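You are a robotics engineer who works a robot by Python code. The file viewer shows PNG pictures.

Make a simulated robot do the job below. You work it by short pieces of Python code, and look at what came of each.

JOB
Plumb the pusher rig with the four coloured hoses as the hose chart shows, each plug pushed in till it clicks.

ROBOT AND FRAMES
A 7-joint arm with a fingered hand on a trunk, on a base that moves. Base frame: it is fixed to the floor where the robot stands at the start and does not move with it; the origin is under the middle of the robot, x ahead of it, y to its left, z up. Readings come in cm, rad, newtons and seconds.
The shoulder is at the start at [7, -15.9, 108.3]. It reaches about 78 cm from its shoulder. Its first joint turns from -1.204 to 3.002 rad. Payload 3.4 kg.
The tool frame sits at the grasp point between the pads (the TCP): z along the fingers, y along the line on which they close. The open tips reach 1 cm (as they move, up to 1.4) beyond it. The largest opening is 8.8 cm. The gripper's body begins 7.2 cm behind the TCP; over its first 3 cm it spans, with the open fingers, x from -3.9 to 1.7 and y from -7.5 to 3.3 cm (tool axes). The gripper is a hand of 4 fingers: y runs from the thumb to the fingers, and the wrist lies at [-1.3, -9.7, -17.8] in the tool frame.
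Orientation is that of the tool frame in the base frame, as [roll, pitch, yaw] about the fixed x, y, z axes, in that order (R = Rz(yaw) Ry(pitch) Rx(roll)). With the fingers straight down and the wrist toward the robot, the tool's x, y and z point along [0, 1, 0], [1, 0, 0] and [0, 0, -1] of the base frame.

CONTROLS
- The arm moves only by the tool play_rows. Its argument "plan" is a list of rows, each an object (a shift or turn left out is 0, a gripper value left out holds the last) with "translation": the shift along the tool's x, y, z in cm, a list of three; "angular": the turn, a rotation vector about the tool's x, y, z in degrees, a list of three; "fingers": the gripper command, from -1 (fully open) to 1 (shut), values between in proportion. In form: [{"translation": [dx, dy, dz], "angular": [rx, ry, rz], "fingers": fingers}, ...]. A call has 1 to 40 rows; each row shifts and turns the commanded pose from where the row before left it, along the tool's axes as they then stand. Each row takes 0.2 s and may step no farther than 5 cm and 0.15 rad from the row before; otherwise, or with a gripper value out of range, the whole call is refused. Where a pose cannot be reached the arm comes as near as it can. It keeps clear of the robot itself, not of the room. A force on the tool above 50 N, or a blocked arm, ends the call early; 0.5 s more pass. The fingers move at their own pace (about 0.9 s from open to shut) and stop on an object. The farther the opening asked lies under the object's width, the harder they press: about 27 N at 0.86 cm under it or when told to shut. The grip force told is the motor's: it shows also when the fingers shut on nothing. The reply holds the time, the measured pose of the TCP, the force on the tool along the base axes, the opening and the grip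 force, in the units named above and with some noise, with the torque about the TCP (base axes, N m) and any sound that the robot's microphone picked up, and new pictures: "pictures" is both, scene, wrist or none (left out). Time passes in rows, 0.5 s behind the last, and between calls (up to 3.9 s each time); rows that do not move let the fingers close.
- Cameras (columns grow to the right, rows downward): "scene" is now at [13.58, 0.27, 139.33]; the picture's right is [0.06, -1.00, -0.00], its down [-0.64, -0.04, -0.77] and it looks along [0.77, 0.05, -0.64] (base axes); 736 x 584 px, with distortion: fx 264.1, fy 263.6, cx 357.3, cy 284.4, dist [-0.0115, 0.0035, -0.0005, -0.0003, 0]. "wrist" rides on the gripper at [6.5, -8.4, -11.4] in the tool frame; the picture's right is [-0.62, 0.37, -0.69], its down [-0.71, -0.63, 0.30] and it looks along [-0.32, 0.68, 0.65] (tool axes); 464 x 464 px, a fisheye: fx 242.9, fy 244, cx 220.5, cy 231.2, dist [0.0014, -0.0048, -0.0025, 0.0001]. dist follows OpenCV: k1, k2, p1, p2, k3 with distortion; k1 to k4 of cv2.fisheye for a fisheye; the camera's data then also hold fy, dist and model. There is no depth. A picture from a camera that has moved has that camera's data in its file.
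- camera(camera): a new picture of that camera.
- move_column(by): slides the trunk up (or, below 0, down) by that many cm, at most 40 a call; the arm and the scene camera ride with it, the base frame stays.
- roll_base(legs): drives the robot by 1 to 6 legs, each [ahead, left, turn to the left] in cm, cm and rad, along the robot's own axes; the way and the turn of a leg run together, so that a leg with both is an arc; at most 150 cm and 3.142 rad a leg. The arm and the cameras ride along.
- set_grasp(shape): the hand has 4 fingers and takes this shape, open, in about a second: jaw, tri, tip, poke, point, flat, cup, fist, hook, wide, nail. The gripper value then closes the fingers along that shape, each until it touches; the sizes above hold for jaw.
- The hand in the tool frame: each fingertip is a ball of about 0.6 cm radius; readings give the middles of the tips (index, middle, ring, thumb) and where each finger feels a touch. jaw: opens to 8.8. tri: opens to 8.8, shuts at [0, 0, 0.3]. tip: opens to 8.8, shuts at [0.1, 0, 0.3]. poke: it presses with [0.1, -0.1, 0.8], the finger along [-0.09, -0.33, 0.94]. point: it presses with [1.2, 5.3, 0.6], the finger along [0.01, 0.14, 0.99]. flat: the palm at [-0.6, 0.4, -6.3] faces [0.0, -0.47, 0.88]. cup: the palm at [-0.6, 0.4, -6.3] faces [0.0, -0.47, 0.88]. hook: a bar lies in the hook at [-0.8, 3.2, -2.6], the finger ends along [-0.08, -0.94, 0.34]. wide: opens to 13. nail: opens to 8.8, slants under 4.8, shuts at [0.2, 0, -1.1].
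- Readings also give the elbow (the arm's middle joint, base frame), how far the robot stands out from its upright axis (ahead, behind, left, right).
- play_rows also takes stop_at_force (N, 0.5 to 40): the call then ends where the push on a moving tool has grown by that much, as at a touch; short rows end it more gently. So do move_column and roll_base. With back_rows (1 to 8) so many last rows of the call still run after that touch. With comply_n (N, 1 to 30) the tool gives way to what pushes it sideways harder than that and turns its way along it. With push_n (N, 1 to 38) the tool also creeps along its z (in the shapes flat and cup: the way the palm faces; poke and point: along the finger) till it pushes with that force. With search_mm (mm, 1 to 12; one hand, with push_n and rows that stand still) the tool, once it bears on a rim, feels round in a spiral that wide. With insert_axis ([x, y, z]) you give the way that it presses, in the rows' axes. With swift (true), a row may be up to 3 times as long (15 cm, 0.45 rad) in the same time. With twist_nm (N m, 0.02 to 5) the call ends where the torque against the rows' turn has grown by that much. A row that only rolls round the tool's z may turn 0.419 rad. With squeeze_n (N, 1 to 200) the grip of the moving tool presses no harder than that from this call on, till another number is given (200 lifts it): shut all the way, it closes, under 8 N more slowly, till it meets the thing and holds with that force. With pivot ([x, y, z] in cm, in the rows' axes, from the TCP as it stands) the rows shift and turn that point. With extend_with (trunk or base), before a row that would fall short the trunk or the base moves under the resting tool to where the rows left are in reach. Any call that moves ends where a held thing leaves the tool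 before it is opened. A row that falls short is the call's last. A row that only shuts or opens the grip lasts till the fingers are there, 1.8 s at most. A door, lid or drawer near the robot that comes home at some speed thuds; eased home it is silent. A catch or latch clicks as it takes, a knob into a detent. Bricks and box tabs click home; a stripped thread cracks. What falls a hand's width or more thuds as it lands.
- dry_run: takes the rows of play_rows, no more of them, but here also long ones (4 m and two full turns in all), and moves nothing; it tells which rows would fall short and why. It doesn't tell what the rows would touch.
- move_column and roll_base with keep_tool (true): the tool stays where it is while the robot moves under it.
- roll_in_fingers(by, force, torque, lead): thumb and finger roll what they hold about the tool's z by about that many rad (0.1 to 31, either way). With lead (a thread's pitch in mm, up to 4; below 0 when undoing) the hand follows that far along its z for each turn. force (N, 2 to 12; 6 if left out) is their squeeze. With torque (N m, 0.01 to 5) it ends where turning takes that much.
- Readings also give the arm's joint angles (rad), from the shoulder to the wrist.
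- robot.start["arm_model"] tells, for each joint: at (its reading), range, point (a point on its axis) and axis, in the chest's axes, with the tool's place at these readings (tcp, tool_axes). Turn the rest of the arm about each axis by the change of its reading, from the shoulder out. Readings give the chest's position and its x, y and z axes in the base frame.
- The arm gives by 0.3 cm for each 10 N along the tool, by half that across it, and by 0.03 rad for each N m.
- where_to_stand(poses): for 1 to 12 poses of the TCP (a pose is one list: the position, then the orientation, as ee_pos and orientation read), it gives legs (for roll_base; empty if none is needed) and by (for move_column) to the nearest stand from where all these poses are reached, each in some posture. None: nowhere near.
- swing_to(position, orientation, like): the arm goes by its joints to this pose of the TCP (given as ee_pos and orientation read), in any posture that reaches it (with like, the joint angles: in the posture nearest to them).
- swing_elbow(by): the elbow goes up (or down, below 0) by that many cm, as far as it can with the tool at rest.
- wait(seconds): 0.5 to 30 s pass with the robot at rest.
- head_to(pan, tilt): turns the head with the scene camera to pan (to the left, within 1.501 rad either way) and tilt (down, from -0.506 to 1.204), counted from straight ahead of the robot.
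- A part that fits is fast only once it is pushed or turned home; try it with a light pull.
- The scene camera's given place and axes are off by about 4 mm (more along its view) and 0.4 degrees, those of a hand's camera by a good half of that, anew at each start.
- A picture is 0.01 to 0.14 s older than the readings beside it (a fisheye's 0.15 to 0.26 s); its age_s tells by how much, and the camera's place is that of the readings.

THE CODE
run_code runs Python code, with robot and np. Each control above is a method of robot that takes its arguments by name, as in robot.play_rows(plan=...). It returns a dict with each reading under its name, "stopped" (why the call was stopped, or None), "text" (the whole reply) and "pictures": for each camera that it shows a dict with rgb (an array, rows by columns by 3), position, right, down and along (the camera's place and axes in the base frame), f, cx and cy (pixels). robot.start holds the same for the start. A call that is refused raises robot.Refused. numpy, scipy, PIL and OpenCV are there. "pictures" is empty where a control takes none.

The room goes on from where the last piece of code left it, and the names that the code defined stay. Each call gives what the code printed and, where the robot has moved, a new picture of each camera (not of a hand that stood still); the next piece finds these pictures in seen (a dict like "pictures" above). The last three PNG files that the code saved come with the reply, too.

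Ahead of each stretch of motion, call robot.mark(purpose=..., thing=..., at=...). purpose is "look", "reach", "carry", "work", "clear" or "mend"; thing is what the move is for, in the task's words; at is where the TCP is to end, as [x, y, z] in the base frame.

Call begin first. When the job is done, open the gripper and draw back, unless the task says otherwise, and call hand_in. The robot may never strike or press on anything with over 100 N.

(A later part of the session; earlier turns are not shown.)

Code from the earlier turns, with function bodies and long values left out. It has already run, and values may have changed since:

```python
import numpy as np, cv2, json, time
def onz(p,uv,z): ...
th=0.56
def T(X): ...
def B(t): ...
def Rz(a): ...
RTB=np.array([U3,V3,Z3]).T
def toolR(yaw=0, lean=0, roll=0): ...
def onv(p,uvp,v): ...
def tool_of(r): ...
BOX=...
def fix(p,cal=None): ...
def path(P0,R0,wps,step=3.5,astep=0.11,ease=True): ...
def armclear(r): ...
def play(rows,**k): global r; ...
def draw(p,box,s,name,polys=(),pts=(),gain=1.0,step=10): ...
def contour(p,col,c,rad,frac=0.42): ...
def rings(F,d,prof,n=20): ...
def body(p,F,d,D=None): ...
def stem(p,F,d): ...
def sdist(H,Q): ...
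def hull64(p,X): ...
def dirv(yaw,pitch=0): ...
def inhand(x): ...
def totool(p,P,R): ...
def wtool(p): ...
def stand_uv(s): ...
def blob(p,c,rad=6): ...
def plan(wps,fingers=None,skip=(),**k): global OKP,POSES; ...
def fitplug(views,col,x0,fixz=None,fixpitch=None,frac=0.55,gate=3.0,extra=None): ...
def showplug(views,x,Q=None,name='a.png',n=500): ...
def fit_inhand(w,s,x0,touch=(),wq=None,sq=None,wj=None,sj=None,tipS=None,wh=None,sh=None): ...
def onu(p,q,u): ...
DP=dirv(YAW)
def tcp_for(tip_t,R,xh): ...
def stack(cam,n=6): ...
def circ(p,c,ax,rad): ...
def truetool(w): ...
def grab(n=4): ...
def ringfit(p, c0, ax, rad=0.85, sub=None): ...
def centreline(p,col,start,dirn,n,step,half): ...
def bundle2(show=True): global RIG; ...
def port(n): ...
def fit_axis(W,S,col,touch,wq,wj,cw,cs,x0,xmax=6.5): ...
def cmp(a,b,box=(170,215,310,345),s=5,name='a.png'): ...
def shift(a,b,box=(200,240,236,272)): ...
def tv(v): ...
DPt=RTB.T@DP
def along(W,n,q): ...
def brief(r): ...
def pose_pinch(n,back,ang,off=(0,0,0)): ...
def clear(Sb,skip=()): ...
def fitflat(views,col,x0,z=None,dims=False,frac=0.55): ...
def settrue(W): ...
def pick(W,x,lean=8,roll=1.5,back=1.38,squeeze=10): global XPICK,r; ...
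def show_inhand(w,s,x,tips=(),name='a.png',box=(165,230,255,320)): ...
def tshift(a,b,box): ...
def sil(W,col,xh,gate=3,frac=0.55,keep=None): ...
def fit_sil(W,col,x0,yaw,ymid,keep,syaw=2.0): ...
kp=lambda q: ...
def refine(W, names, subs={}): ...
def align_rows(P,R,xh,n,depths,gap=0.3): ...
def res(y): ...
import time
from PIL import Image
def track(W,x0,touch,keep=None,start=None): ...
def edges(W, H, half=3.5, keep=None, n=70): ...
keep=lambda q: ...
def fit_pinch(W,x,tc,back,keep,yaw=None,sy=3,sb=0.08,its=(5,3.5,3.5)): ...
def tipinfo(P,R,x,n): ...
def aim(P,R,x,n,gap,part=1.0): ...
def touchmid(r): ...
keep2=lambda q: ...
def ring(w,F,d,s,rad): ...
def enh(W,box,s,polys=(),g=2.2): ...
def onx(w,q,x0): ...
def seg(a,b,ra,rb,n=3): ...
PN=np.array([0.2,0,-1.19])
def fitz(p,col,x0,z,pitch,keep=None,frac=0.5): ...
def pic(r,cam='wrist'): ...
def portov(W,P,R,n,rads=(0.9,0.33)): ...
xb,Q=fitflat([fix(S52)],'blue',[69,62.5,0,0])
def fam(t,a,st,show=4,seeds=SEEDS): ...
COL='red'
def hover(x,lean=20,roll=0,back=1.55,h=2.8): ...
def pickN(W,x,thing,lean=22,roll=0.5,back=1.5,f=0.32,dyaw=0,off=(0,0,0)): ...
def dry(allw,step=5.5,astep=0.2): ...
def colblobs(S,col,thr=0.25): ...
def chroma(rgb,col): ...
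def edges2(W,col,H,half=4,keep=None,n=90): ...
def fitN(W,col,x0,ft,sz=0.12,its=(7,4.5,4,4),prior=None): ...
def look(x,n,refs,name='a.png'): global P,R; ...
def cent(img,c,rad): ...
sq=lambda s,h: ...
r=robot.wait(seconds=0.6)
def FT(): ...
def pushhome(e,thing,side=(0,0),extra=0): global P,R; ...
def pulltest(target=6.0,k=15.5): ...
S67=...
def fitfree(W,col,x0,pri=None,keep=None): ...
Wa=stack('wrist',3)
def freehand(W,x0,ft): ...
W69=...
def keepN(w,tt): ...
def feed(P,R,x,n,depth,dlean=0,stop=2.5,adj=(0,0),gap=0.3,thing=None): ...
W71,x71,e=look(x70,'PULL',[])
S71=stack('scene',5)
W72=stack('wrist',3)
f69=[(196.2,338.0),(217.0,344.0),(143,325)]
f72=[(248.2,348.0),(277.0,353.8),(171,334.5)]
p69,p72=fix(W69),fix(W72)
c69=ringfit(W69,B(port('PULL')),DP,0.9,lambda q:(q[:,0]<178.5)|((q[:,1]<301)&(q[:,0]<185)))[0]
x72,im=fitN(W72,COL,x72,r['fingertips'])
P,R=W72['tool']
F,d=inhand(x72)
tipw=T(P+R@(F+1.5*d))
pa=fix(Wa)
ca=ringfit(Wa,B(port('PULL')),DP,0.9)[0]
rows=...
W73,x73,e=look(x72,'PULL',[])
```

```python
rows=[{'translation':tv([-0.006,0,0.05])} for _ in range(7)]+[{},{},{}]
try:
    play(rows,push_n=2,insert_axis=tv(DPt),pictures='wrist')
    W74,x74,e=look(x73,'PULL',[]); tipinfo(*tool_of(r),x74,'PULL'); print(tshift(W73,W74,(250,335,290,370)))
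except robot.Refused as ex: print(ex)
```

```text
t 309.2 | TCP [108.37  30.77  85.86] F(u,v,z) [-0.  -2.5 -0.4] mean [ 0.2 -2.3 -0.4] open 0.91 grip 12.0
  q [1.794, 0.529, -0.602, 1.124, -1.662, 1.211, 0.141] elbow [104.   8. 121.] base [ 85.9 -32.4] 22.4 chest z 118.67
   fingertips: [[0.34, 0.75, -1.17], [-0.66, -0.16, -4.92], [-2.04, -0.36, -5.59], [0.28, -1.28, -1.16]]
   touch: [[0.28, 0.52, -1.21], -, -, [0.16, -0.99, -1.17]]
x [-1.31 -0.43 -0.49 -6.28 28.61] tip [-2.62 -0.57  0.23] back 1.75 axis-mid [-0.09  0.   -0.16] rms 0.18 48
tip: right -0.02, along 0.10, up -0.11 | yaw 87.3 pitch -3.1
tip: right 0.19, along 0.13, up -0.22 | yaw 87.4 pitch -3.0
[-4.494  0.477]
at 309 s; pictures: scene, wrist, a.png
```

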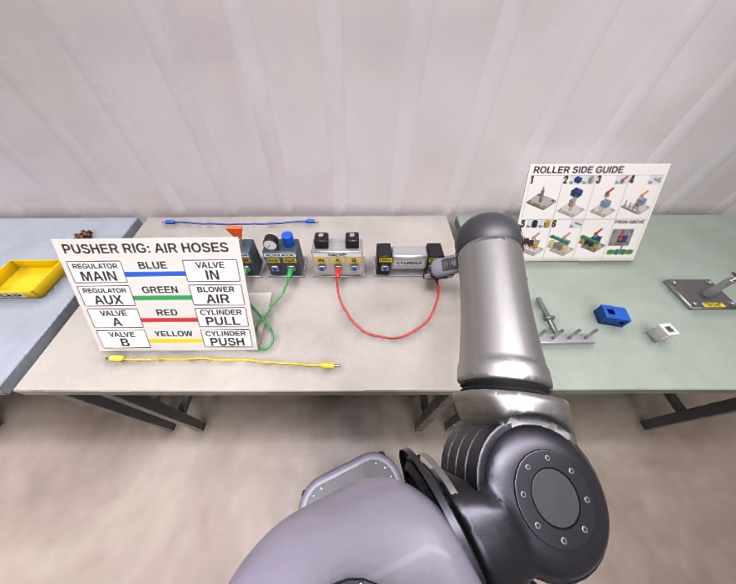

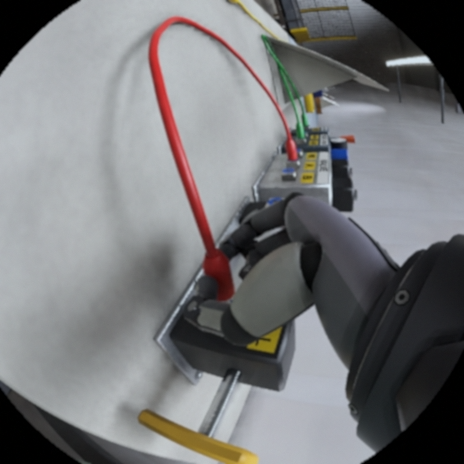

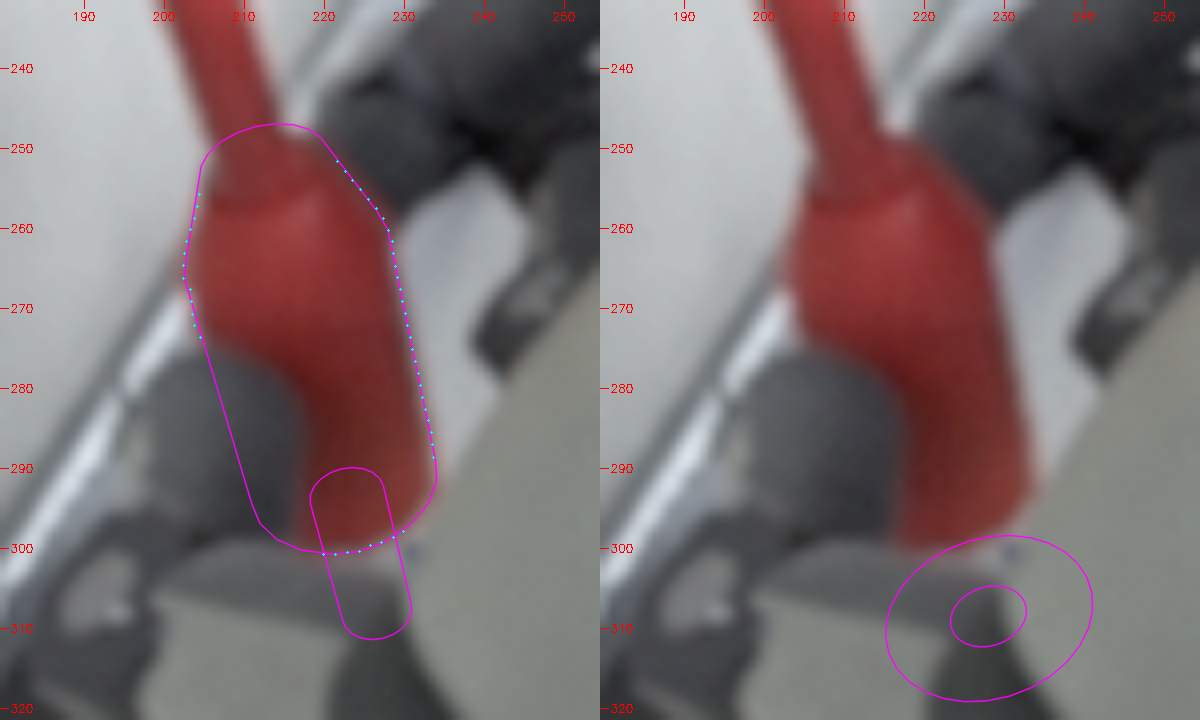

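```python
def tip_vs_label(W,x):
    sh=tshift(W72,W,(250,338,288,366)); p=fix(W); vp=33.1; prot=1.45
    b=np.array([onv(p,np.array(q)+sh,vp+prot) for q in f72[:2]])
    hole=np.array([b[:,0].mean()-1.96-0.02,vp,(b[0,2]-1.72+b[1,2]-3.69)/2]); P,R=W['tool']; F,d=inhand(x); e=T(P+R@(F+1.5*d))-hole
    e[0]-=0.014*e[1]; print('tip-hole by label',e.round(2),'shift',sh.round(1)); return e
FTP=[[0.3,0.82,-1.17],0,0,[0.27,-1.27,-1.17]]
for W,x in [(W71,x71),(W72,x72),(W73,x73),(W74,x74)]:
    xx,_=fitN(W,COL,x,FTP); tip_vs_label(W,xx)
play([{'translation':tv([0.04,-0.2,0])},{'translation':tv([0.04,-0.2,0])},{},{}],pictures='wrist')
W75=pic(r); x75,im=fitN(W75,COL,x74,FTP); e=tip_vs_label(W75,x75); Image.fromarray(im).save('a.png')
```

```text
x [-1.34 -0.44 -0.6  -7.32 23.83] tip [-2.7  -0.62 -0.  ] back 1.73 axis-mid [-0.05 -0.01 -0.13] rms 0.25 48
tip-hole by label [-0.08  0.16  0.09] shift [-2.4  0.8]
x [-1.38 -0.41 -0.69 -6.14 21.51] tip [-2.77 -0.56 -0.14] back 1.73 axis-mid [-0.06 -0.01 -0.15] rms 0.25 47
tip-hole by label [-0.05  0.12  0.13] shift [-0. -0.]
x [-1.37 -0.4  -0.6  -5.97 24.54] tip [-2.73 -0.54  0.02] back 1.75 axis-mid [-0.07 -0.01 -0.15] rms 0.23 47
tip-hole by label [-0.03  0.25 -0.16] shift [ 1.8 -0.8]
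x [-1.34 -0.41 -0.46 -6.84 28.22] tip [-2.65 -0.57  0.24] back 1.77 axis-mid [-0.07 -0.   -0.13] rms 0.20 48
tip-hole by label [-0.04  0.16 -0.09] shift [-2.7 -0.2]
t 310.1 | TCP [108.35  30.35  85.93] F(u,v,z) [-0.1  0.6 -0.2] mean [-0.1 -0.3  0. ] open 0.9 grip 12.1
  q [1.805, 0.527, -0.607, 1.147, -1.66, 1.211, 0.126] elbow [103.   7. 122.] base [ 85.9 -32.4] 22.4 chest z 118.67
   fingertips: [[0.34, 0.75, -1.17], [-0.66, -0.16, -4.92], [-2.04, -0.36, -5.59], [0.25, -1.32, -1.22]]
   touch: [[0.18, 0.53, -1.22], -, -, [0.21, -0.86, -1.23]]
x [-1.43 -0.4  -0.63 -5.69 23.38] tip [-2.8  -0.53 -0.03] back 1.80 axis-mid [-0.07 -0.01 -0.17] rms 0.22 47
tip-hole by label [ 0.04 -0.11  0.23] shift [-1.8  0.2]
at 310 s; pictures: scene, wrist, a.png
```

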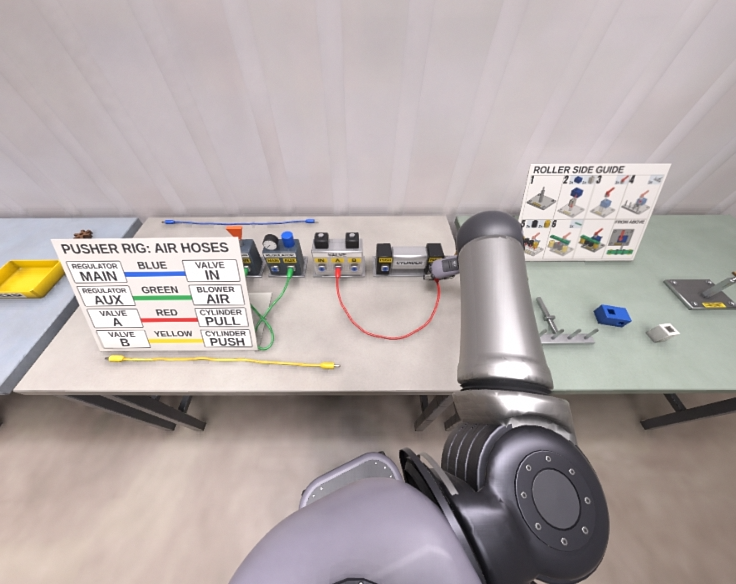

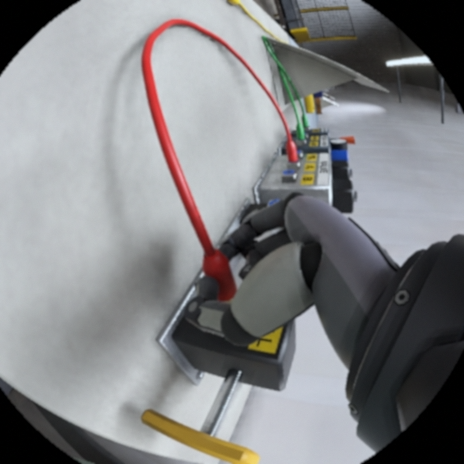

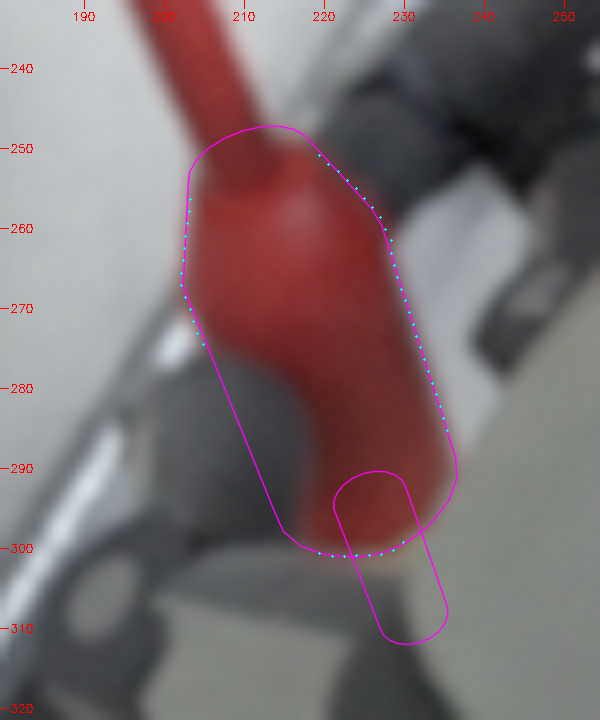

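```python
rows=[{'translation':tv(v)} for v in ([0.14,0.03,-0.05],[0,0.12,0],[0,0.15,0],[0,0.15,0],[0,0.15,0],[0,0.15,0.0],[0,0.15,0.0],[0,0.15,0.0])]+[{},{}]
play(rows,stop_at_force=4.0,pictures='wrist')
W76=pic(r); x76,im=fitN(W76,COL,x75,FTP); e=tip_vs_label(W76,x76); Image.fromarray(np.hstack([im,draw(W76,(180,232,255,322),8,None,gain=1.4)])).save('a.png')
```

```text
t 312.9 | TCP [108.49  31.16  86.01] F(u,v,z) [ 0.1 -2.9 -0.3] mean [-0.  -3.8 -0.9] open 0.9 grip 12.5
  q [1.777, 0.536, -0.602, 1.086, -1.663, 1.22, 0.166] elbow [103.   7. 121.] base [ 85.9 -32.4] 22.4 chest z 118.67
   fingertips: [[0.34, 0.75, -1.17], [-0.66, -0.16, -4.92], [-2.04, -0.36, -5.59], [0.25, -1.32, -1.22]]
   touch: [[0.2, 0.52, -1.13], -, -, [0.16, -0.9, -1.22]]
   stopped in row 10: the force on the tool changed by as much as was asked; the commanded pose now lies on the row's line, as far along as the tool got
x [-1.37 -0.36 -0.54 -4.69 26.86] tip [-2.7  -0.47  0.13] back 1.77 axis-mid [-0.08 -0.01 -0.17] rms 0.23 47
tip-hole by label [0.18 0.6  0.04] shift [-2.3 -7.8]
at 313 s; pictures: scene, wrist, a.png
```

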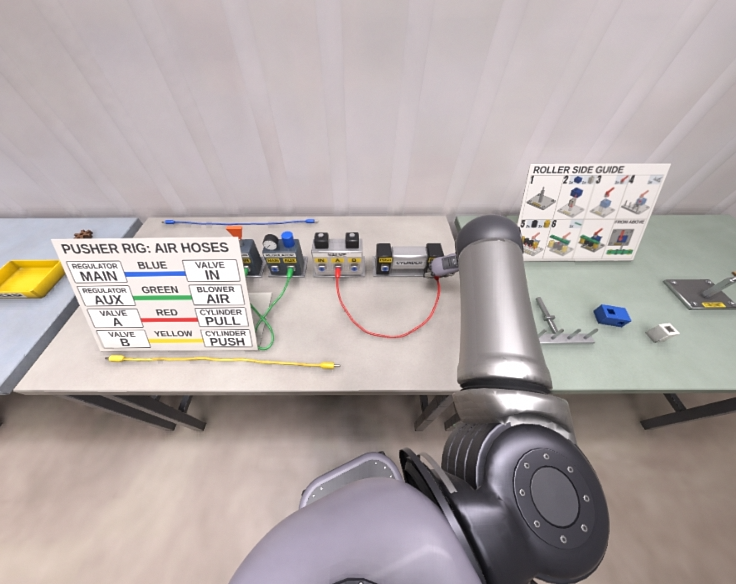

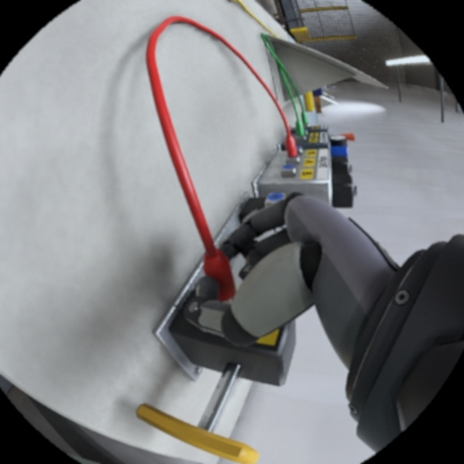

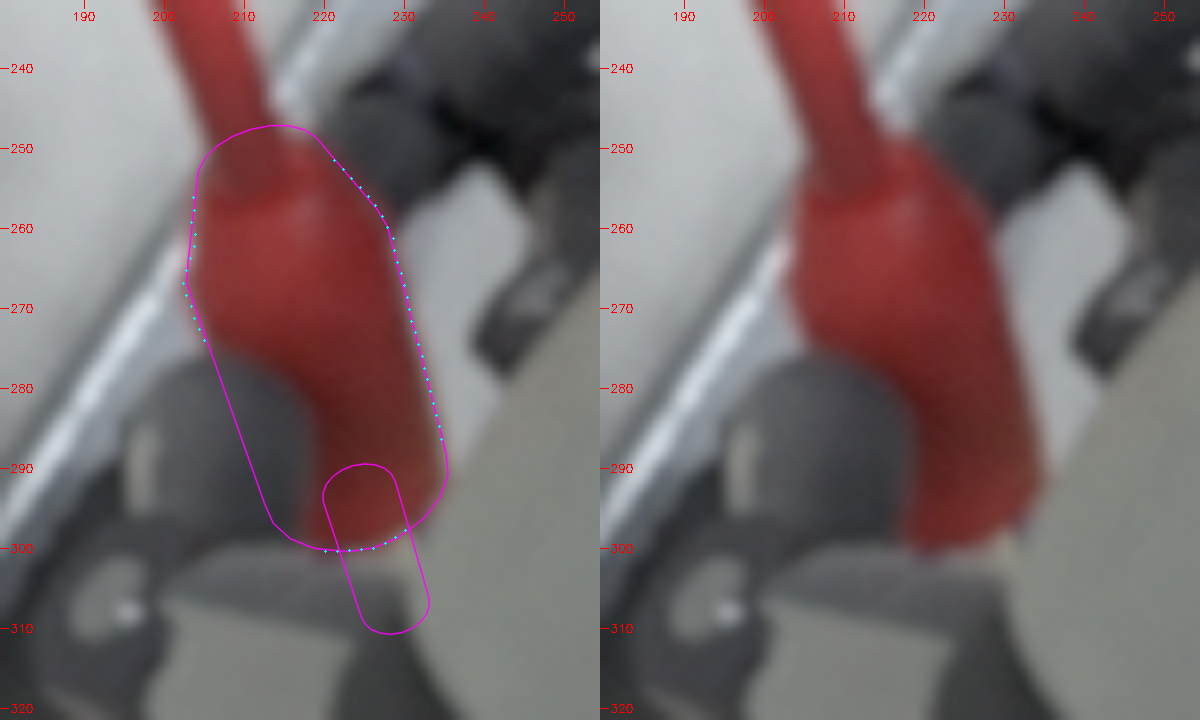

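```python
ok=pushhome(DP*0.6,'red plug into cylinder PULL',side=(0,0)); print(ok)
W77=pic(r); x77,im=fitN(W77,COL,x76,r['fingertips']); Image.fromarray(np.hstack([im,draw(W77,(180,232,255,322),8,None,gain=1.4)])).save('a.png'); tipinfo(*W77['tool'],x77,'PULL')
```

```text
t 313.7 | TCP [108.52  31.18  85.99] F(u,v,z) [ 1.1 -2.4 -1.5] mean [ 0.5 -3.  -1.1] open 0.77 grip 27.3
  q [1.777, 0.536, -0.602, 1.084, -1.663, 1.218, 0.166] elbow [103.   7. 121.] base [ 85.9 -32.4] 22.4 chest z 118.67
   fingertips: [[0.34, 0.75, -1.17], [-0.66, -0.16, -4.92], [-2.04, -0.36, -5.59], [0.23, -1.17, -1.27]]
   touch: [[0.33, 0.44, -1.18], -, -, [0.21, -0.88, -1.3]]
push 2.1160817326773604
t 316.3 | TCP [108.39  32.06  85.89] F(u,v,z) [-0.9 -6.3 -3.1] mean None open 0.7 grip 27.0
  q [1.733, 0.545, -0.592, 1.004, -1.665, 1.229, 0.215] elbow [104.   7. 120.] base [ 85.9 -32.4] 22.4 chest z 118.6
   fingertips: [[0.34, 0.75, -1.17], [-0.66, -0.16, -4.92], [-2.04, -0.36, -5.59], [0.26, -1.18, -1.33]]
   touch: [[0.25, 0.62, -1.23], -, -, [0.3, -0.85, -1.35]]
   stopped in row 11: the force on the tool changed by as much as was asked; the commanded pose now lies on the row's line, as far along as the tool got
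False
x [-1.27 -0.35 -0.76 -5.26 25.22] tip [-2.62 -0.48 -0.13] back 1.63 axis-mid [-0.1  -0.   -0.21] rms 0.22 46
tip: right 0.17, along 1.42, up 0.07 | yaw 88.2 pitch 0.3
at 316 s; pictures: scene, wrist, a.png
```

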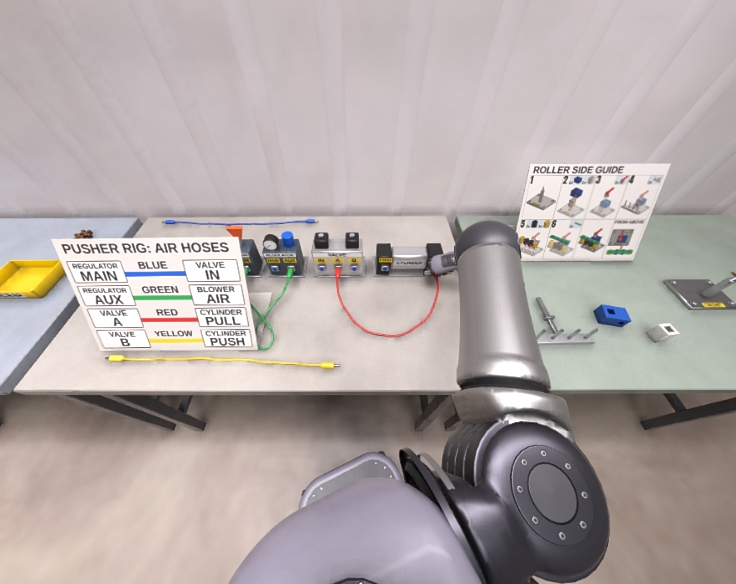

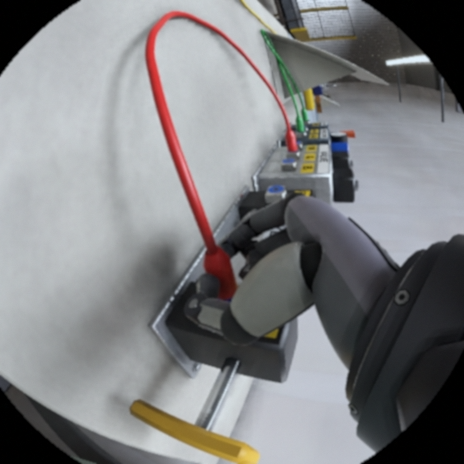

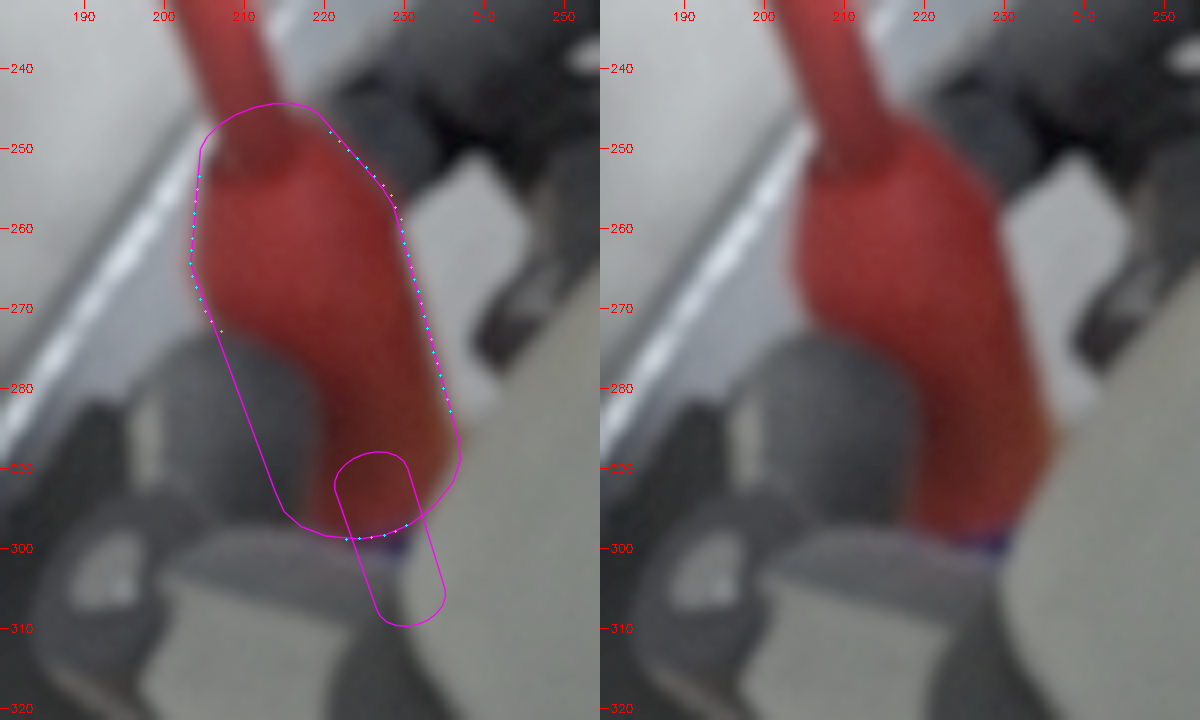

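```python
rows=[{'translation':tv(v)} for v in ([-0.03,0.2,-0.12],[0,0.2,0],[0,0.2,0],[0,0.15,0],[0,0.15,0],[0,0.12,0],[0,0.12,0])]+[{}]
play(rows,stop_at_force=18,pictures='wrist')
W78=pic(r); x78,im=fitN(W78,COL,x77,r['fingertips']); Image.fromarray(np.hstack([im,draw(W78,(180,232,255,322),8,None,gain=1.4)])).save('a.png'); tipinfo(*W78['tool'],x78,'PULL')
```

```text
t 318.1 | TCP [108.59  32.46  85.72] F(u,v,z) [ -2.6 -20.2  -1.8] mean None open 0.73 grip 26.8
  q [1.693, 0.553, -0.583, 0.932, -1.667, 1.239, 0.258] elbow [105.   7. 119.] base [ 85.9 -32.4] 22.4 chest z 118.62
   fingertips: [[0.34, 0.75, -1.17], [-0.66, -0.16, -4.92], [-2.04, -0.36, -5.59], [0.39, -1.19, -1.26]]
   touch: [[0.25, 0.66, -1.26], -, -, [0.35, -0.9, -1.36]]
   heard: snap
x [-1.14 -0.35 -0.83 -5.1  24.84] tip [-2.5  -0.47 -0.2 ] back 1.54 axis-mid [-0.12 -0.   -0.26] rms 0.18 49
tip: right 0.14, along 1.86, up 0.02 | yaw 88.4 pitch 0.4
at 318 s; pictures: scene, wrist, a.png
```

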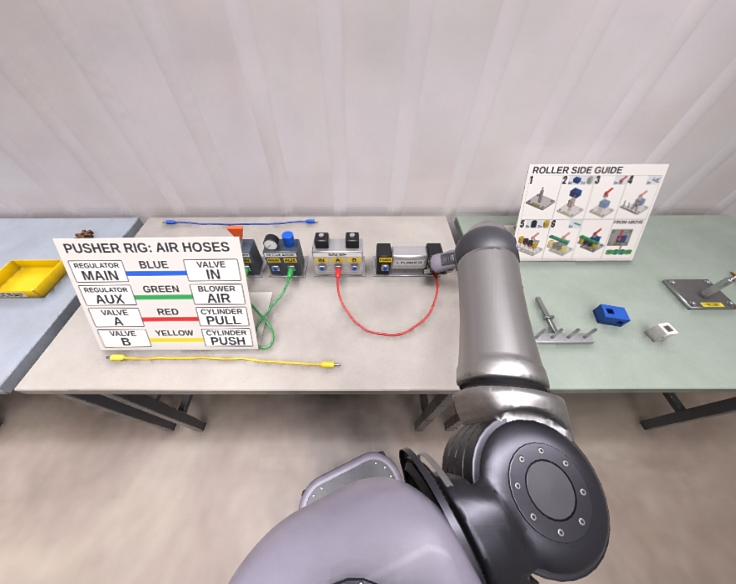

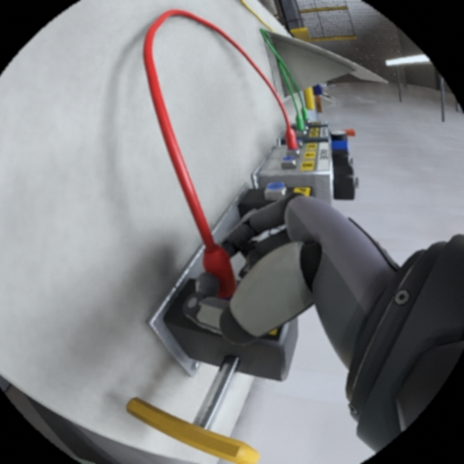

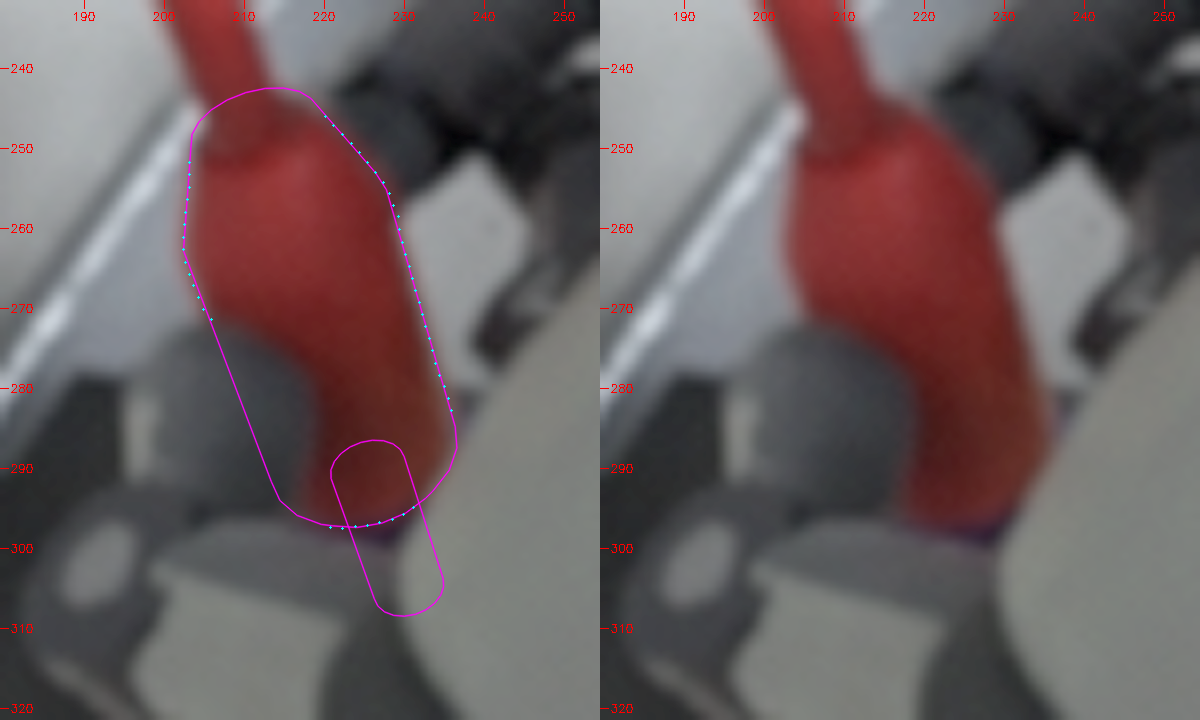

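```python
print(pulltest(6.0,16.5))
W79=pic(r); cmp(W78,W79,box=(180,232,255,322),s=8)
```

```text
t 319.3 | TCP [108.35  32.17  85.77] F(u,v,z) [ 1.3  7.3 -0.2] mean [ 2.   7.1 -1. ] open 0.57 grip 26.8
  q [1.747, 0.538, -0.599, 1.028, -1.658, 1.227, 0.201] elbow [104.   7. 120.] base [ 85.9 -32.4] 22.4 chest z 118.54
   fingertips: [[0.28, 0.89, -0.93], [-0.66, -0.16, -4.92], [-2.04, -0.36, -5.59], [0.21, -1.21, -1.23]]
   touch: [[0.25, 0.59, -1.02], -, -, [0.14, -0.73, -1.35]]
7.05360768727226
at 319 s; pictures: scene, wrist, a.png
```

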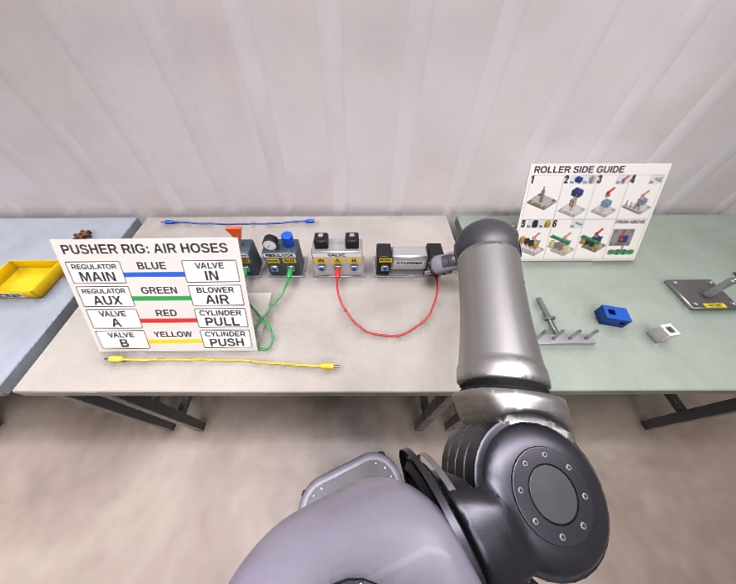

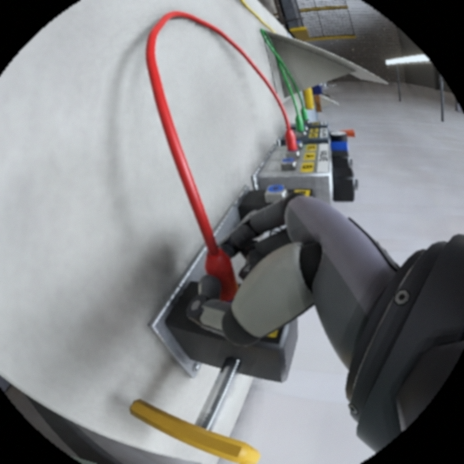

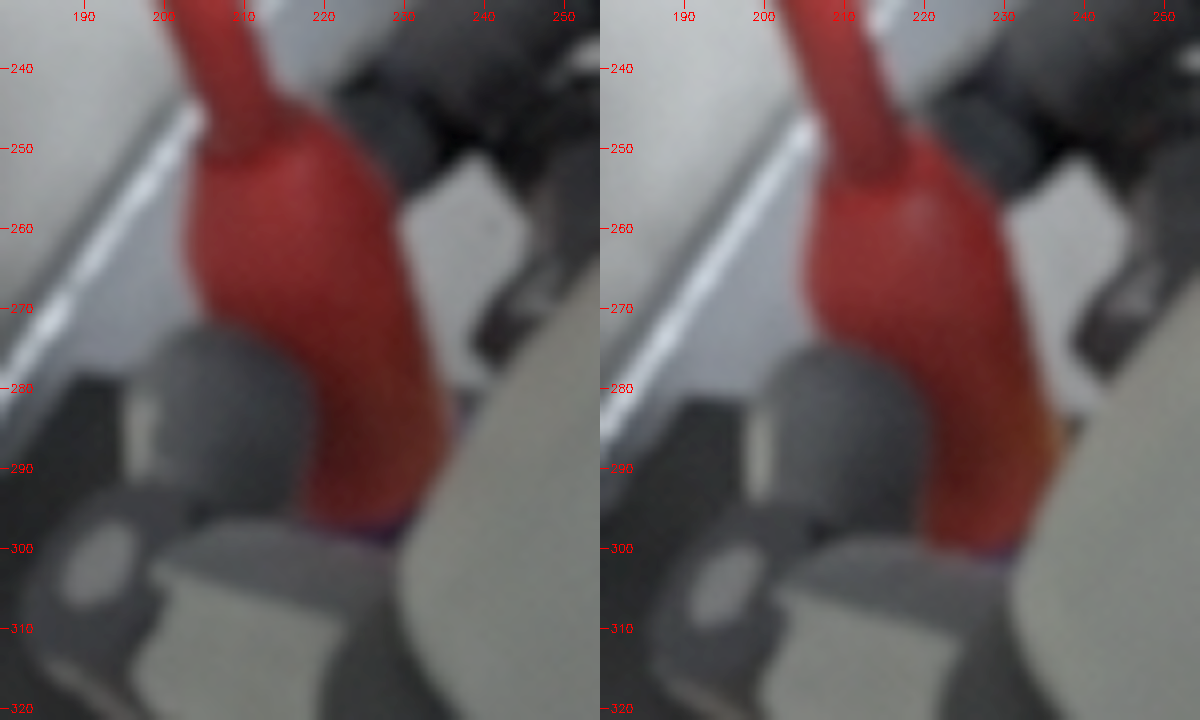

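```python
BOX['plugPULL']=((107.85,26,86.2),(109.4,33.2,87.8))
Pb,Rb=hover(xb,lean=26,h=0); print(Pb)
for st in [(72,-8,22,118.5),(72,-5,22,118.5),(70,-8,28,118.5),(74,-6,30,118.5),(66,-8,22,118.5),(72,-8,22,112)]:
    print(st); fam(Pb,(-1,26,0),st)
print(r['stands out'])
S=seen['scene']; Image.fromarray(np.asarray(S['rgb'])).resize((1472,1168),Image.LANCZOS).save('a.png')
```

```text
[67.684 62.805 81.838]
(72, -8, 22, 118.5)
     none; best margin -9
(72, -5, 22, 118.5)
      [ 1.37  0.28  1.09  0.77 -2.18 -1.1   1.15] m 0.68 clr 4.7 elbow [ 79.  34. 112.] z range 106 116
      [ 1.19  0.32  1.57  0.77  0.58  1.22 -2.12] m 0.72 clr 3.3 elbow [ 80.  33. 108.] z range 106 116
(70, -8, 28, 118.5)
      [ 1.51  0.31  0.6   0.74 -1.76 -0.88  1.18] m 0.71 clr 5.0 elbow [ 74.  33. 115.] z range 106 116
      [ 1.1   0.46  1.83  0.74  0.45  1.19 -2.24] m 0.71 clr 2.0 elbow [ 78.  31. 107.] z range 106 116
(74, -6, 30, 118.5)
      [ 1.45  0.38  0.89  0.82 -2.02 -1.05  1.23] m 0.78 clr 5.3 elbow [ 78.  35. 114.] z range 106 117
      [ 1.23  0.46  1.48  0.82  0.68  1.21 -2.06] m 0.78 clr 4.0 elbow [ 80.  34. 110.] z range 105 117
(66, -8, 22, 118.5)
      [ 1.37  0.37  1.08  0.72 -2.16 -0.99  1.05] m 0.69 clr 3.8 elbow [ 75.  32. 112.] z range 107 116
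      [ 1.09  0.4   1.86  0.72  0.4   1.15 -2.3 ] m 0.69 clr 1.3 elbow [ 77.  30. 107.] z range 107 116
(72, -8, 22, 112)
      [ 1.44  0.28  1.21  0.7  -2.17 -1.16  0.97] m 0.66 clr 2.7 elbow [ 78.  32. 108.] z range 105 112
      [ 1.3   0.3   1.65  0.7   0.62  1.26 -2.28] m 0.66 clr 1.1 elbow [ 79.  31. 105.] z range 105 112
[53.8, 24.2, 26.1, 57.4]
at 319 s; pictures: a.png
```

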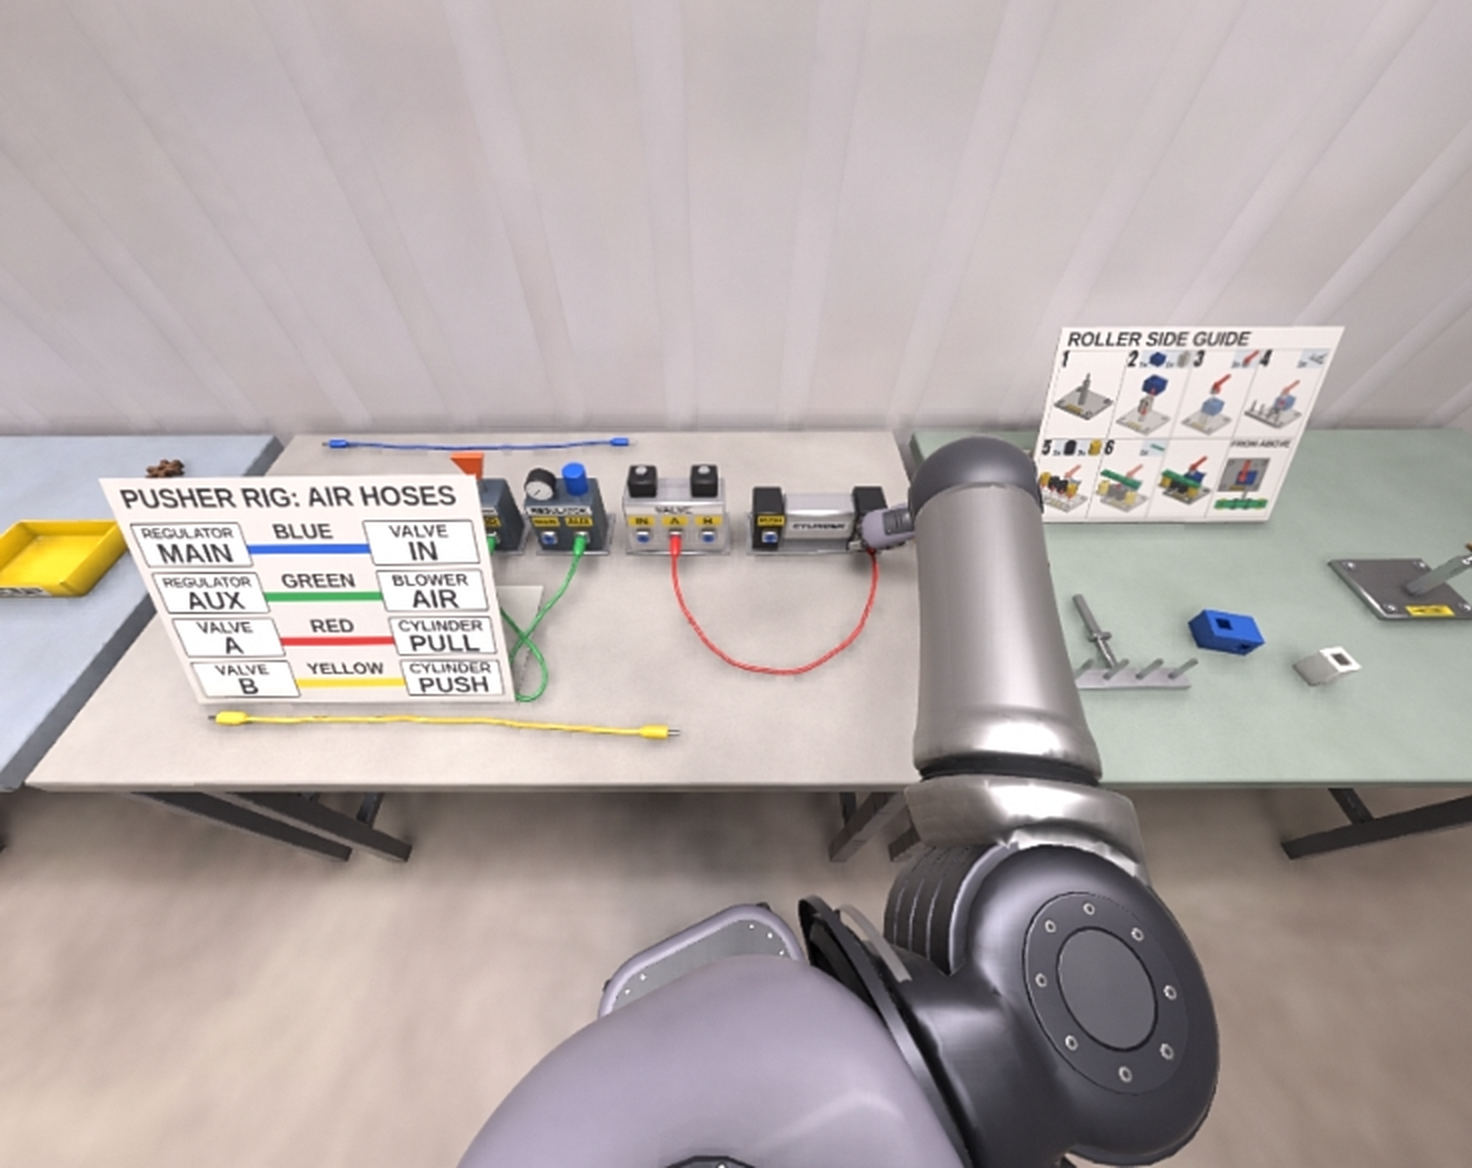

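```python
def simhose(paths,Lg=8.5,mu=0.4,mp=8.0,L=57.5,N=26,dt=6e-4,x0=None,settle=0.6,rec=False):
    # paths: (nb,nt,6) pinch position and plug direction, table axes, one per 0.2 s
    nb,nt,_=paths.shape; h=L/(N-1); EI=981*Lg**3
    m=np.full(N,h); m[-2:]+=mp/2; m[-1]-=h/2; rad=np.full(N,0.28); rad[-2:]=0.75
    kb=np.full(N-2,EI/h**3); kb[-1]*=3; ks=3e6
    if x0 is None:
        x=np.zeros((nb,N,3)); x[:,0]=paths[:,0,:3]; x[:,1]=x[:,0]-h*paths[:,0,3:]
        for i in range(2,N): x[:,i]=x[:,i-1]+[0,0,-h]
    else: x=np.repeat(x0[None],nb,0).copy()
    v=np.zeros_like(x); ns=int(0.2/dt); out=[]
    pp=np.concatenate([np.repeat(paths[:,:1],5,1),paths,np.repeat(paths[:,-1:],int(settle/0.2)+1,1)],1)
    for k in range(pp.shape[1]-1):
        for j in range(ns):
            c=pp[:,k]+(pp[:,k+1]-pp[:,k])*(j/ns); x[:,0]=c[:,:3]; x[:,1]=c[:,:3]-h*c[:,3:]/np.linalg.norm(c[:,3:],axis=1)[:,None]; v[:,:2]=((pp[:,k+1,:3]-pp[:,k,:3])/0.2)[:,None]
            f=np.zeros_like(x); f[...,2]=-981*m
            e=np.diff(x,axis=1); l=np.linalg.norm(e,axis=2,keepdims=True); t=e/l; fs=(ks*(l-h)+300*(np.diff(v,axis=1)*t).sum(2,keepdims=True))*t
            f[:,:-1]+=fs; f[:,1:]-=fs
            y=x+0.003*v; cb=(y[:,:-2]-2*y[:,1:-1]+y[:,2:])*kb[None,:,None]; f[:,:-2]-=cb; f[:,1:-1]+=2*cb; f[:,2:]-=cb
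            v+=dt*(f/m[None,:,None]-(6 if k<5 else 0.5)*v)
            on=(x[...,1]>0)&((x[...,0]<120)|(x[...,0]>124.2))&(x[...,2]>81)
            dv=np.where(on,np.maximum((82.05+rad-x[...,2])/dt-v[...,2],0),0); dv=np.minimum(dv,np.maximum(-v[...,2],0)+5); v[...,2]+=dv
            sp=np.linalg.norm(v[...,:2],axis=2); v[...,:2]*=np.maximum(1-mu*dv/(sp+1e-9),0)[...,None]
            wall=(x[...,2]<91)&(x[...,1]>33.2)&(x[...,1]<36)&(x[...,0]>47)&(x[...,0]<118); wall[:,:3]=False
            dw=np.where(wall,np.maximum(v[...,1],0),0); v[...,1]-=dw; v[...,0]*=np.maximum(1-mu*dw/(np.abs(v[...,0])+1e-9),0)
            x+=dt*v
        if rec: out.append(x.copy())
    return (x,np.array(out)) if rec else x
def mkpath(wps,rel=10,step=2.8,nt=None):
    ps=[(B(wps[0][0]),toolR(*wps[0][1]))]; ps+=path(*ps[0],[(B(t),toolR(*a)) for t,a in wps[1:]],step=step,astep=0.11)
    _,d=inhand([0,0,0,0,rel]); a=np.array([np.r_[T(p+Rr@PN),RTB.T@(Rr@d)] for p,Rr in ps])
    if nt: a=np.vstack([a,np.repeat(a[-1:],nt-len(a),0)])
    return a
def tail(x): d=x[...,-1,:]-x[...,-2,:]; return np.c_[x[...,-1,:2].reshape(-1,2),np.degrees(np.arctan2(d[...,1],d[...,0])).reshape(-1),x[...,1].min(-1).reshape(-1)].round(1)
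redw=[([101.5,30.3,150.4],(85,75,0)),([103,27,140],(88,60,0)),([90,25,123],(88,40,0)),([80.5,25,103],(89,22,0)),([79.3,27.5,91],(89,15,0)),([79,31.5,85.8],(89,10,0))]
pa=mkpath(redw)[None]; t0=time.time()
for Lg,mu in [(8.5,0.4),(7,0.6),(7,0.3),(10,0.6)]:
    x=simhose(pa,Lg,mu); print(Lg,mu,tail(x),x[0,[5,10,15,20]].round(1).tolist(),round(time.time()-t0))
s=fix(S67); print([T(onz(s,q,82.4)).round(1)[:2].tolist() for q in [(345,310),(362,328),(390,337),(430,338),(470,334)]])
```

```text
8.5 0.4 [[103.5  23.6  47.5   7.3]] [[75.9, 20.7, 84.0], [76.0, 10.0, 82.3], [86.6, 8.3, 82.3], [95.7, 15.3, 82.3]] 2
7 0.6 [[104.2  23.3  16.9  14.8]] [[72.4, 24.1, 83.3], [71.1, 15.4, 82.3], [82.2, 16.9, 82.3], [93.2, 20.1, 82.3]] 4
7 0.3 [[104.1  24.4  39.7   8.8]] [[75.2, 21.3, 83.4], [75.1, 10.7, 82.3], [85.9, 10.4, 82.3], [95.2, 17.1, 82.3]] 6
10 0.6 [[ 69.   21.6 121.   16.3]] [[81.4, 27.4, 93.0], [85.0, 19.7, 87.6], [82.1, 26.6, 86.6], [76.2, 18.1, 88.7]] 9
[[81.4, 21.6], [86.2, 15.6], [93.8, 12.7], [104.6, 12.1], [115.8, 13.1]]
at 319 s; pictures: none, as the robot has not moved
```

```python
obs=np.array([[81.4,21.6],[86.2,15.6],[93.8,12.7],[104.6,12.1],[115.8,13.1],[123.4,14.7]])
def err(x):
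    xs=np.c_[np.interp(np.linspace(0,25,300),np.arange(26),x[:,0]),np.interp(np.linspace(0,25,300),np.arange(26),x[:,1])]
    return np.linalg.norm(obs[:,None]-xs[None],axis=2).min(1).round(1)
for Lg in (8.5,10.5,12.5):
  for mu in (0.12,0.2,0.3):
    x=simhose(pa,Lg,mu,mp=6,dt=4e-4); print(Lg,mu,tail(x),err(x[0]),x[0,[4,6,8,10],2].round(1))
# height of the red hose along its legs, from the hand camera and the scene camera
s=fix(S71); p=fix(W79)
cw=centreline(W79,'red',(205,235),(-0.4,-1),110,4,10)
cr=chroma(S67['rgb'],'red')
print(cw[[10,20,30,40,50,60,70,80,90]].round(0).tolist())
```

```text
8.5 0.12 [[118.6  28.4  49.6  12.7]] [ 0.5  0.   0.1  2.6  8.3 12.6] [84.8 83.2 82.4 82.3]
8.5 0.2 [[113.3  19.3  46.3   6.3]] [ 2.1  4.8  6.3  0.9  6.1 11.1] [84.8 83.2 82.4 82.3]
8.5 0.3 [[103.4  23.9  67.2   5.3]] [ 3.2  8.   3.6  5.9 15.6 21.9] [84.8 83.3 82.4 82.3]
10.5 0.12 [[121.2  26.7  37.1  13.5]] [ 0.5  0.2  0.8  3.4  7.8 10.9] [85.2 83.7 82.7 82.3]
10.5 0.2 [[118.6  21.6  39.2   9.8]] [1.2 1.9 2.7 0.3 4.8 8.4] [85.2 83.8 82.8 82.4]
10.5 0.3 [[114.7  14.7  31.8   5.7]] [2.5 5.7 7.  2.9 1.9 8.7] [85.2 83.8 82.8 82.4]
12.5 0.12 [[  73.3   -1.5 -163.2   -1.5]] [ 3.2  9.  17.1 27.8 38.6 45.8] [87.  87.1 87.  86. ]
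12.5 0.2 [[ 93.2 -15.7 -49.1 -15.7]] [ 2.3  6.6 13.8 24.4 35.6 42.7] [85.6 84.6 84.  83.7]
12.5 0.3 [[122.5   0.4 -17.1   0.4]] [ 0.3  0.8  1.4  5.8 10.3 14. ] [85.3 84.  83.  82.4]
[[194.0, 197.0], [179.0, 159.0], [167.0, 121.0], [156.0, 83.0], [151.0, 43.0], [176.0, 14.0], [214.0, 29.0], [244.0, 55.0], [269.0, 86.0]]
at 319 s; pictures: none, as the robot has not moved
```

```python
cands=[]
for u0,v0,u1,v1 in [(96,30,78,27),(96,30,76,18),(90,30,76,16),(86,30,76,14),(96,24,76,20),(90,32,80,14),(82,31,74,12)]:
    cands.append([([u0,v0+2,150.4],(85,75,0)),([u0,v0+1,140],(88,62,0)),([u1,v1,122],(88,42,0)),([63,(v1+24)/2,102],(89,28,0)),([60,27.5,91],(89,22,0)),([59.7,31.5,85.8],(89,20,0))])
pas=np.array([mkpath(c,rel=18,nt=38) for c in cands])
res=[tail(simhose(pas,Lg,mu,mp=6,dt=4e-4)) for Lg,mu in [(10.5,0.12),(10.5,0.2),(11.5,0.16),(9,0.15)]]
for i,c in enumerate(cands): print(c[1][0],c[2][0],[rr[i].tolist() for rr in res])
s=fix(stack('scene',1)); print([T(onz(s,q,z)).round(1)[:2].tolist() for q,z in [((340,300),84.5),((352,322),82.8),((370,332),82.4),((392,336),82.4),((415,328),82.5),((432,305),84)]])
```

```text
[96, 31, 140] [78, 27, 122] [[99.9, 32.4, 47.9, 14.7], [99.2, 29.4, 46.3, 12.9], [100.6, 29.6, 43.9, 13.8], [100.1, 32.2, 44.7, 14.6]]
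[96, 31, 140] [76, 18, 122] [[102.3, 21.3, 29.1, 11.5], [96.3, 27.1, 52.5, 10.5], [102.3, 19.4, 26.1, 10.9], [95.0, 27.7, 56.2, 10.2]]
[90, 31, 140] [76, 16, 122] [[102.4, 21.5, 29.4, 11.7], [95.1, 24.1, 47.8, 8.9], [102.6, 18.4, 25.4, 10.5], [91.1, 28.1, 63.7, 9.0]]
[86, 31, 140] [76, 14, 122] [[102.6, 21.0, 27.8, 11.7], [95.9, 19.7, 38.8, 7.7], [102.7, 17.4, 24.0, 10.2], [91.3, 25.8, 58.5, 8.1]]
[96, 25, 140] [76, 20, 122] [[102.2, 21.8, 29.8, 11.7], [98.7, 22.8, 42.1, 9.8], [102.3, 18.6, 24.9, 10.6], [99.6, 23.4, 40.3, 10.5]]
[90, 33, 140] [80, 14, 122] [[103.2, 17.7, 22.1, 10.8], [94.4, 26.0, 51.8, 9.4], [103.3, 16.1, 19.2, 10.4], [91.5, 28.5, 63.1, 9.4]]
[82, 32, 140] [74, 12, 122] [[102.7, 21.6, 27.8, 12.0], [97.0, 16.3, 31.3, 7.0], [102.6, 18.9, 26.3, 10.7], [92.7, 22.1, 48.8, 7.3]]
[[80.1, 23.9], [83.5, 17.5], [88.4, 14.5], [94.4, 13.1], [101.0, 15.4], [106.6, 22.0]]
at 319 s; pictures: none, as the robot has not moved
```

```python
def rel(t,a,st):
    # pose (table frame) as seen from stand st -> the same arm pose at the present stand
    x,y,h=r['robot x, y, heading']; dh=h-(th+np.radians(st[2])); Rr=Rz(dh); b=B([st[0],st[1],0])
    return T(Rr@(B(t)-b)+[x,y,0]),Rr@(toolR(*a) if len(np.shape(a))==1 else a)
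NB=(74,-6,29)
P,R=tool_of(r); up=T(P-R[:,2]*3.5)
pre=rel([68,61.5,103],(-1,26,0),NB); print(pre[0])
wps=[(up,R),(np.array([101,30,98]),(60,26,0)),pre]
dry(wps+[rel(Pb+[0,0,0],(-1,26,0),NB)],3.5,0.12)
rows=plan(wps,fingers=0.32,skip=('table','plugPULL'),step=3.8,astep=0.125)
if OKP:
    robot.mark(purpose='clear',thing='red plug in cylinder PULL',at=B(pre[0]).tolist())
    play([{'fingers':0.32}]+rows,pictures='both'); print(armclear(r))
```

```text
[ 87.679  35.355 103.   ]
22 every row is in reach 
17 rows; min hand clearance (('fPULL', 2.1, 47), 0) every row is in reach
t 325.5 | TCP [ 87.77  34.87 103.  ] F(u,v,z) [-0.2 -0.2  0.3] mean None open 2.99 grip 0.1
  q [2.234, -0.08, -0.124, 1.264, -0.815, -0.733, 0.934] elbow [ 87.   1. 133.] base [ 85.9 -32.4] 22.4 chest z 118.55
   fingertips: [[0.16, 2.12, -1.05], [-0.74, -0.25, -4.0], [-2.14, -0.59, -4.56], [0.13, -2.19, -1.08]]
[('chart', 20.2, 15), ('coils', 21.8, 15)]
at 325 s; pictures: scene, wrist
```

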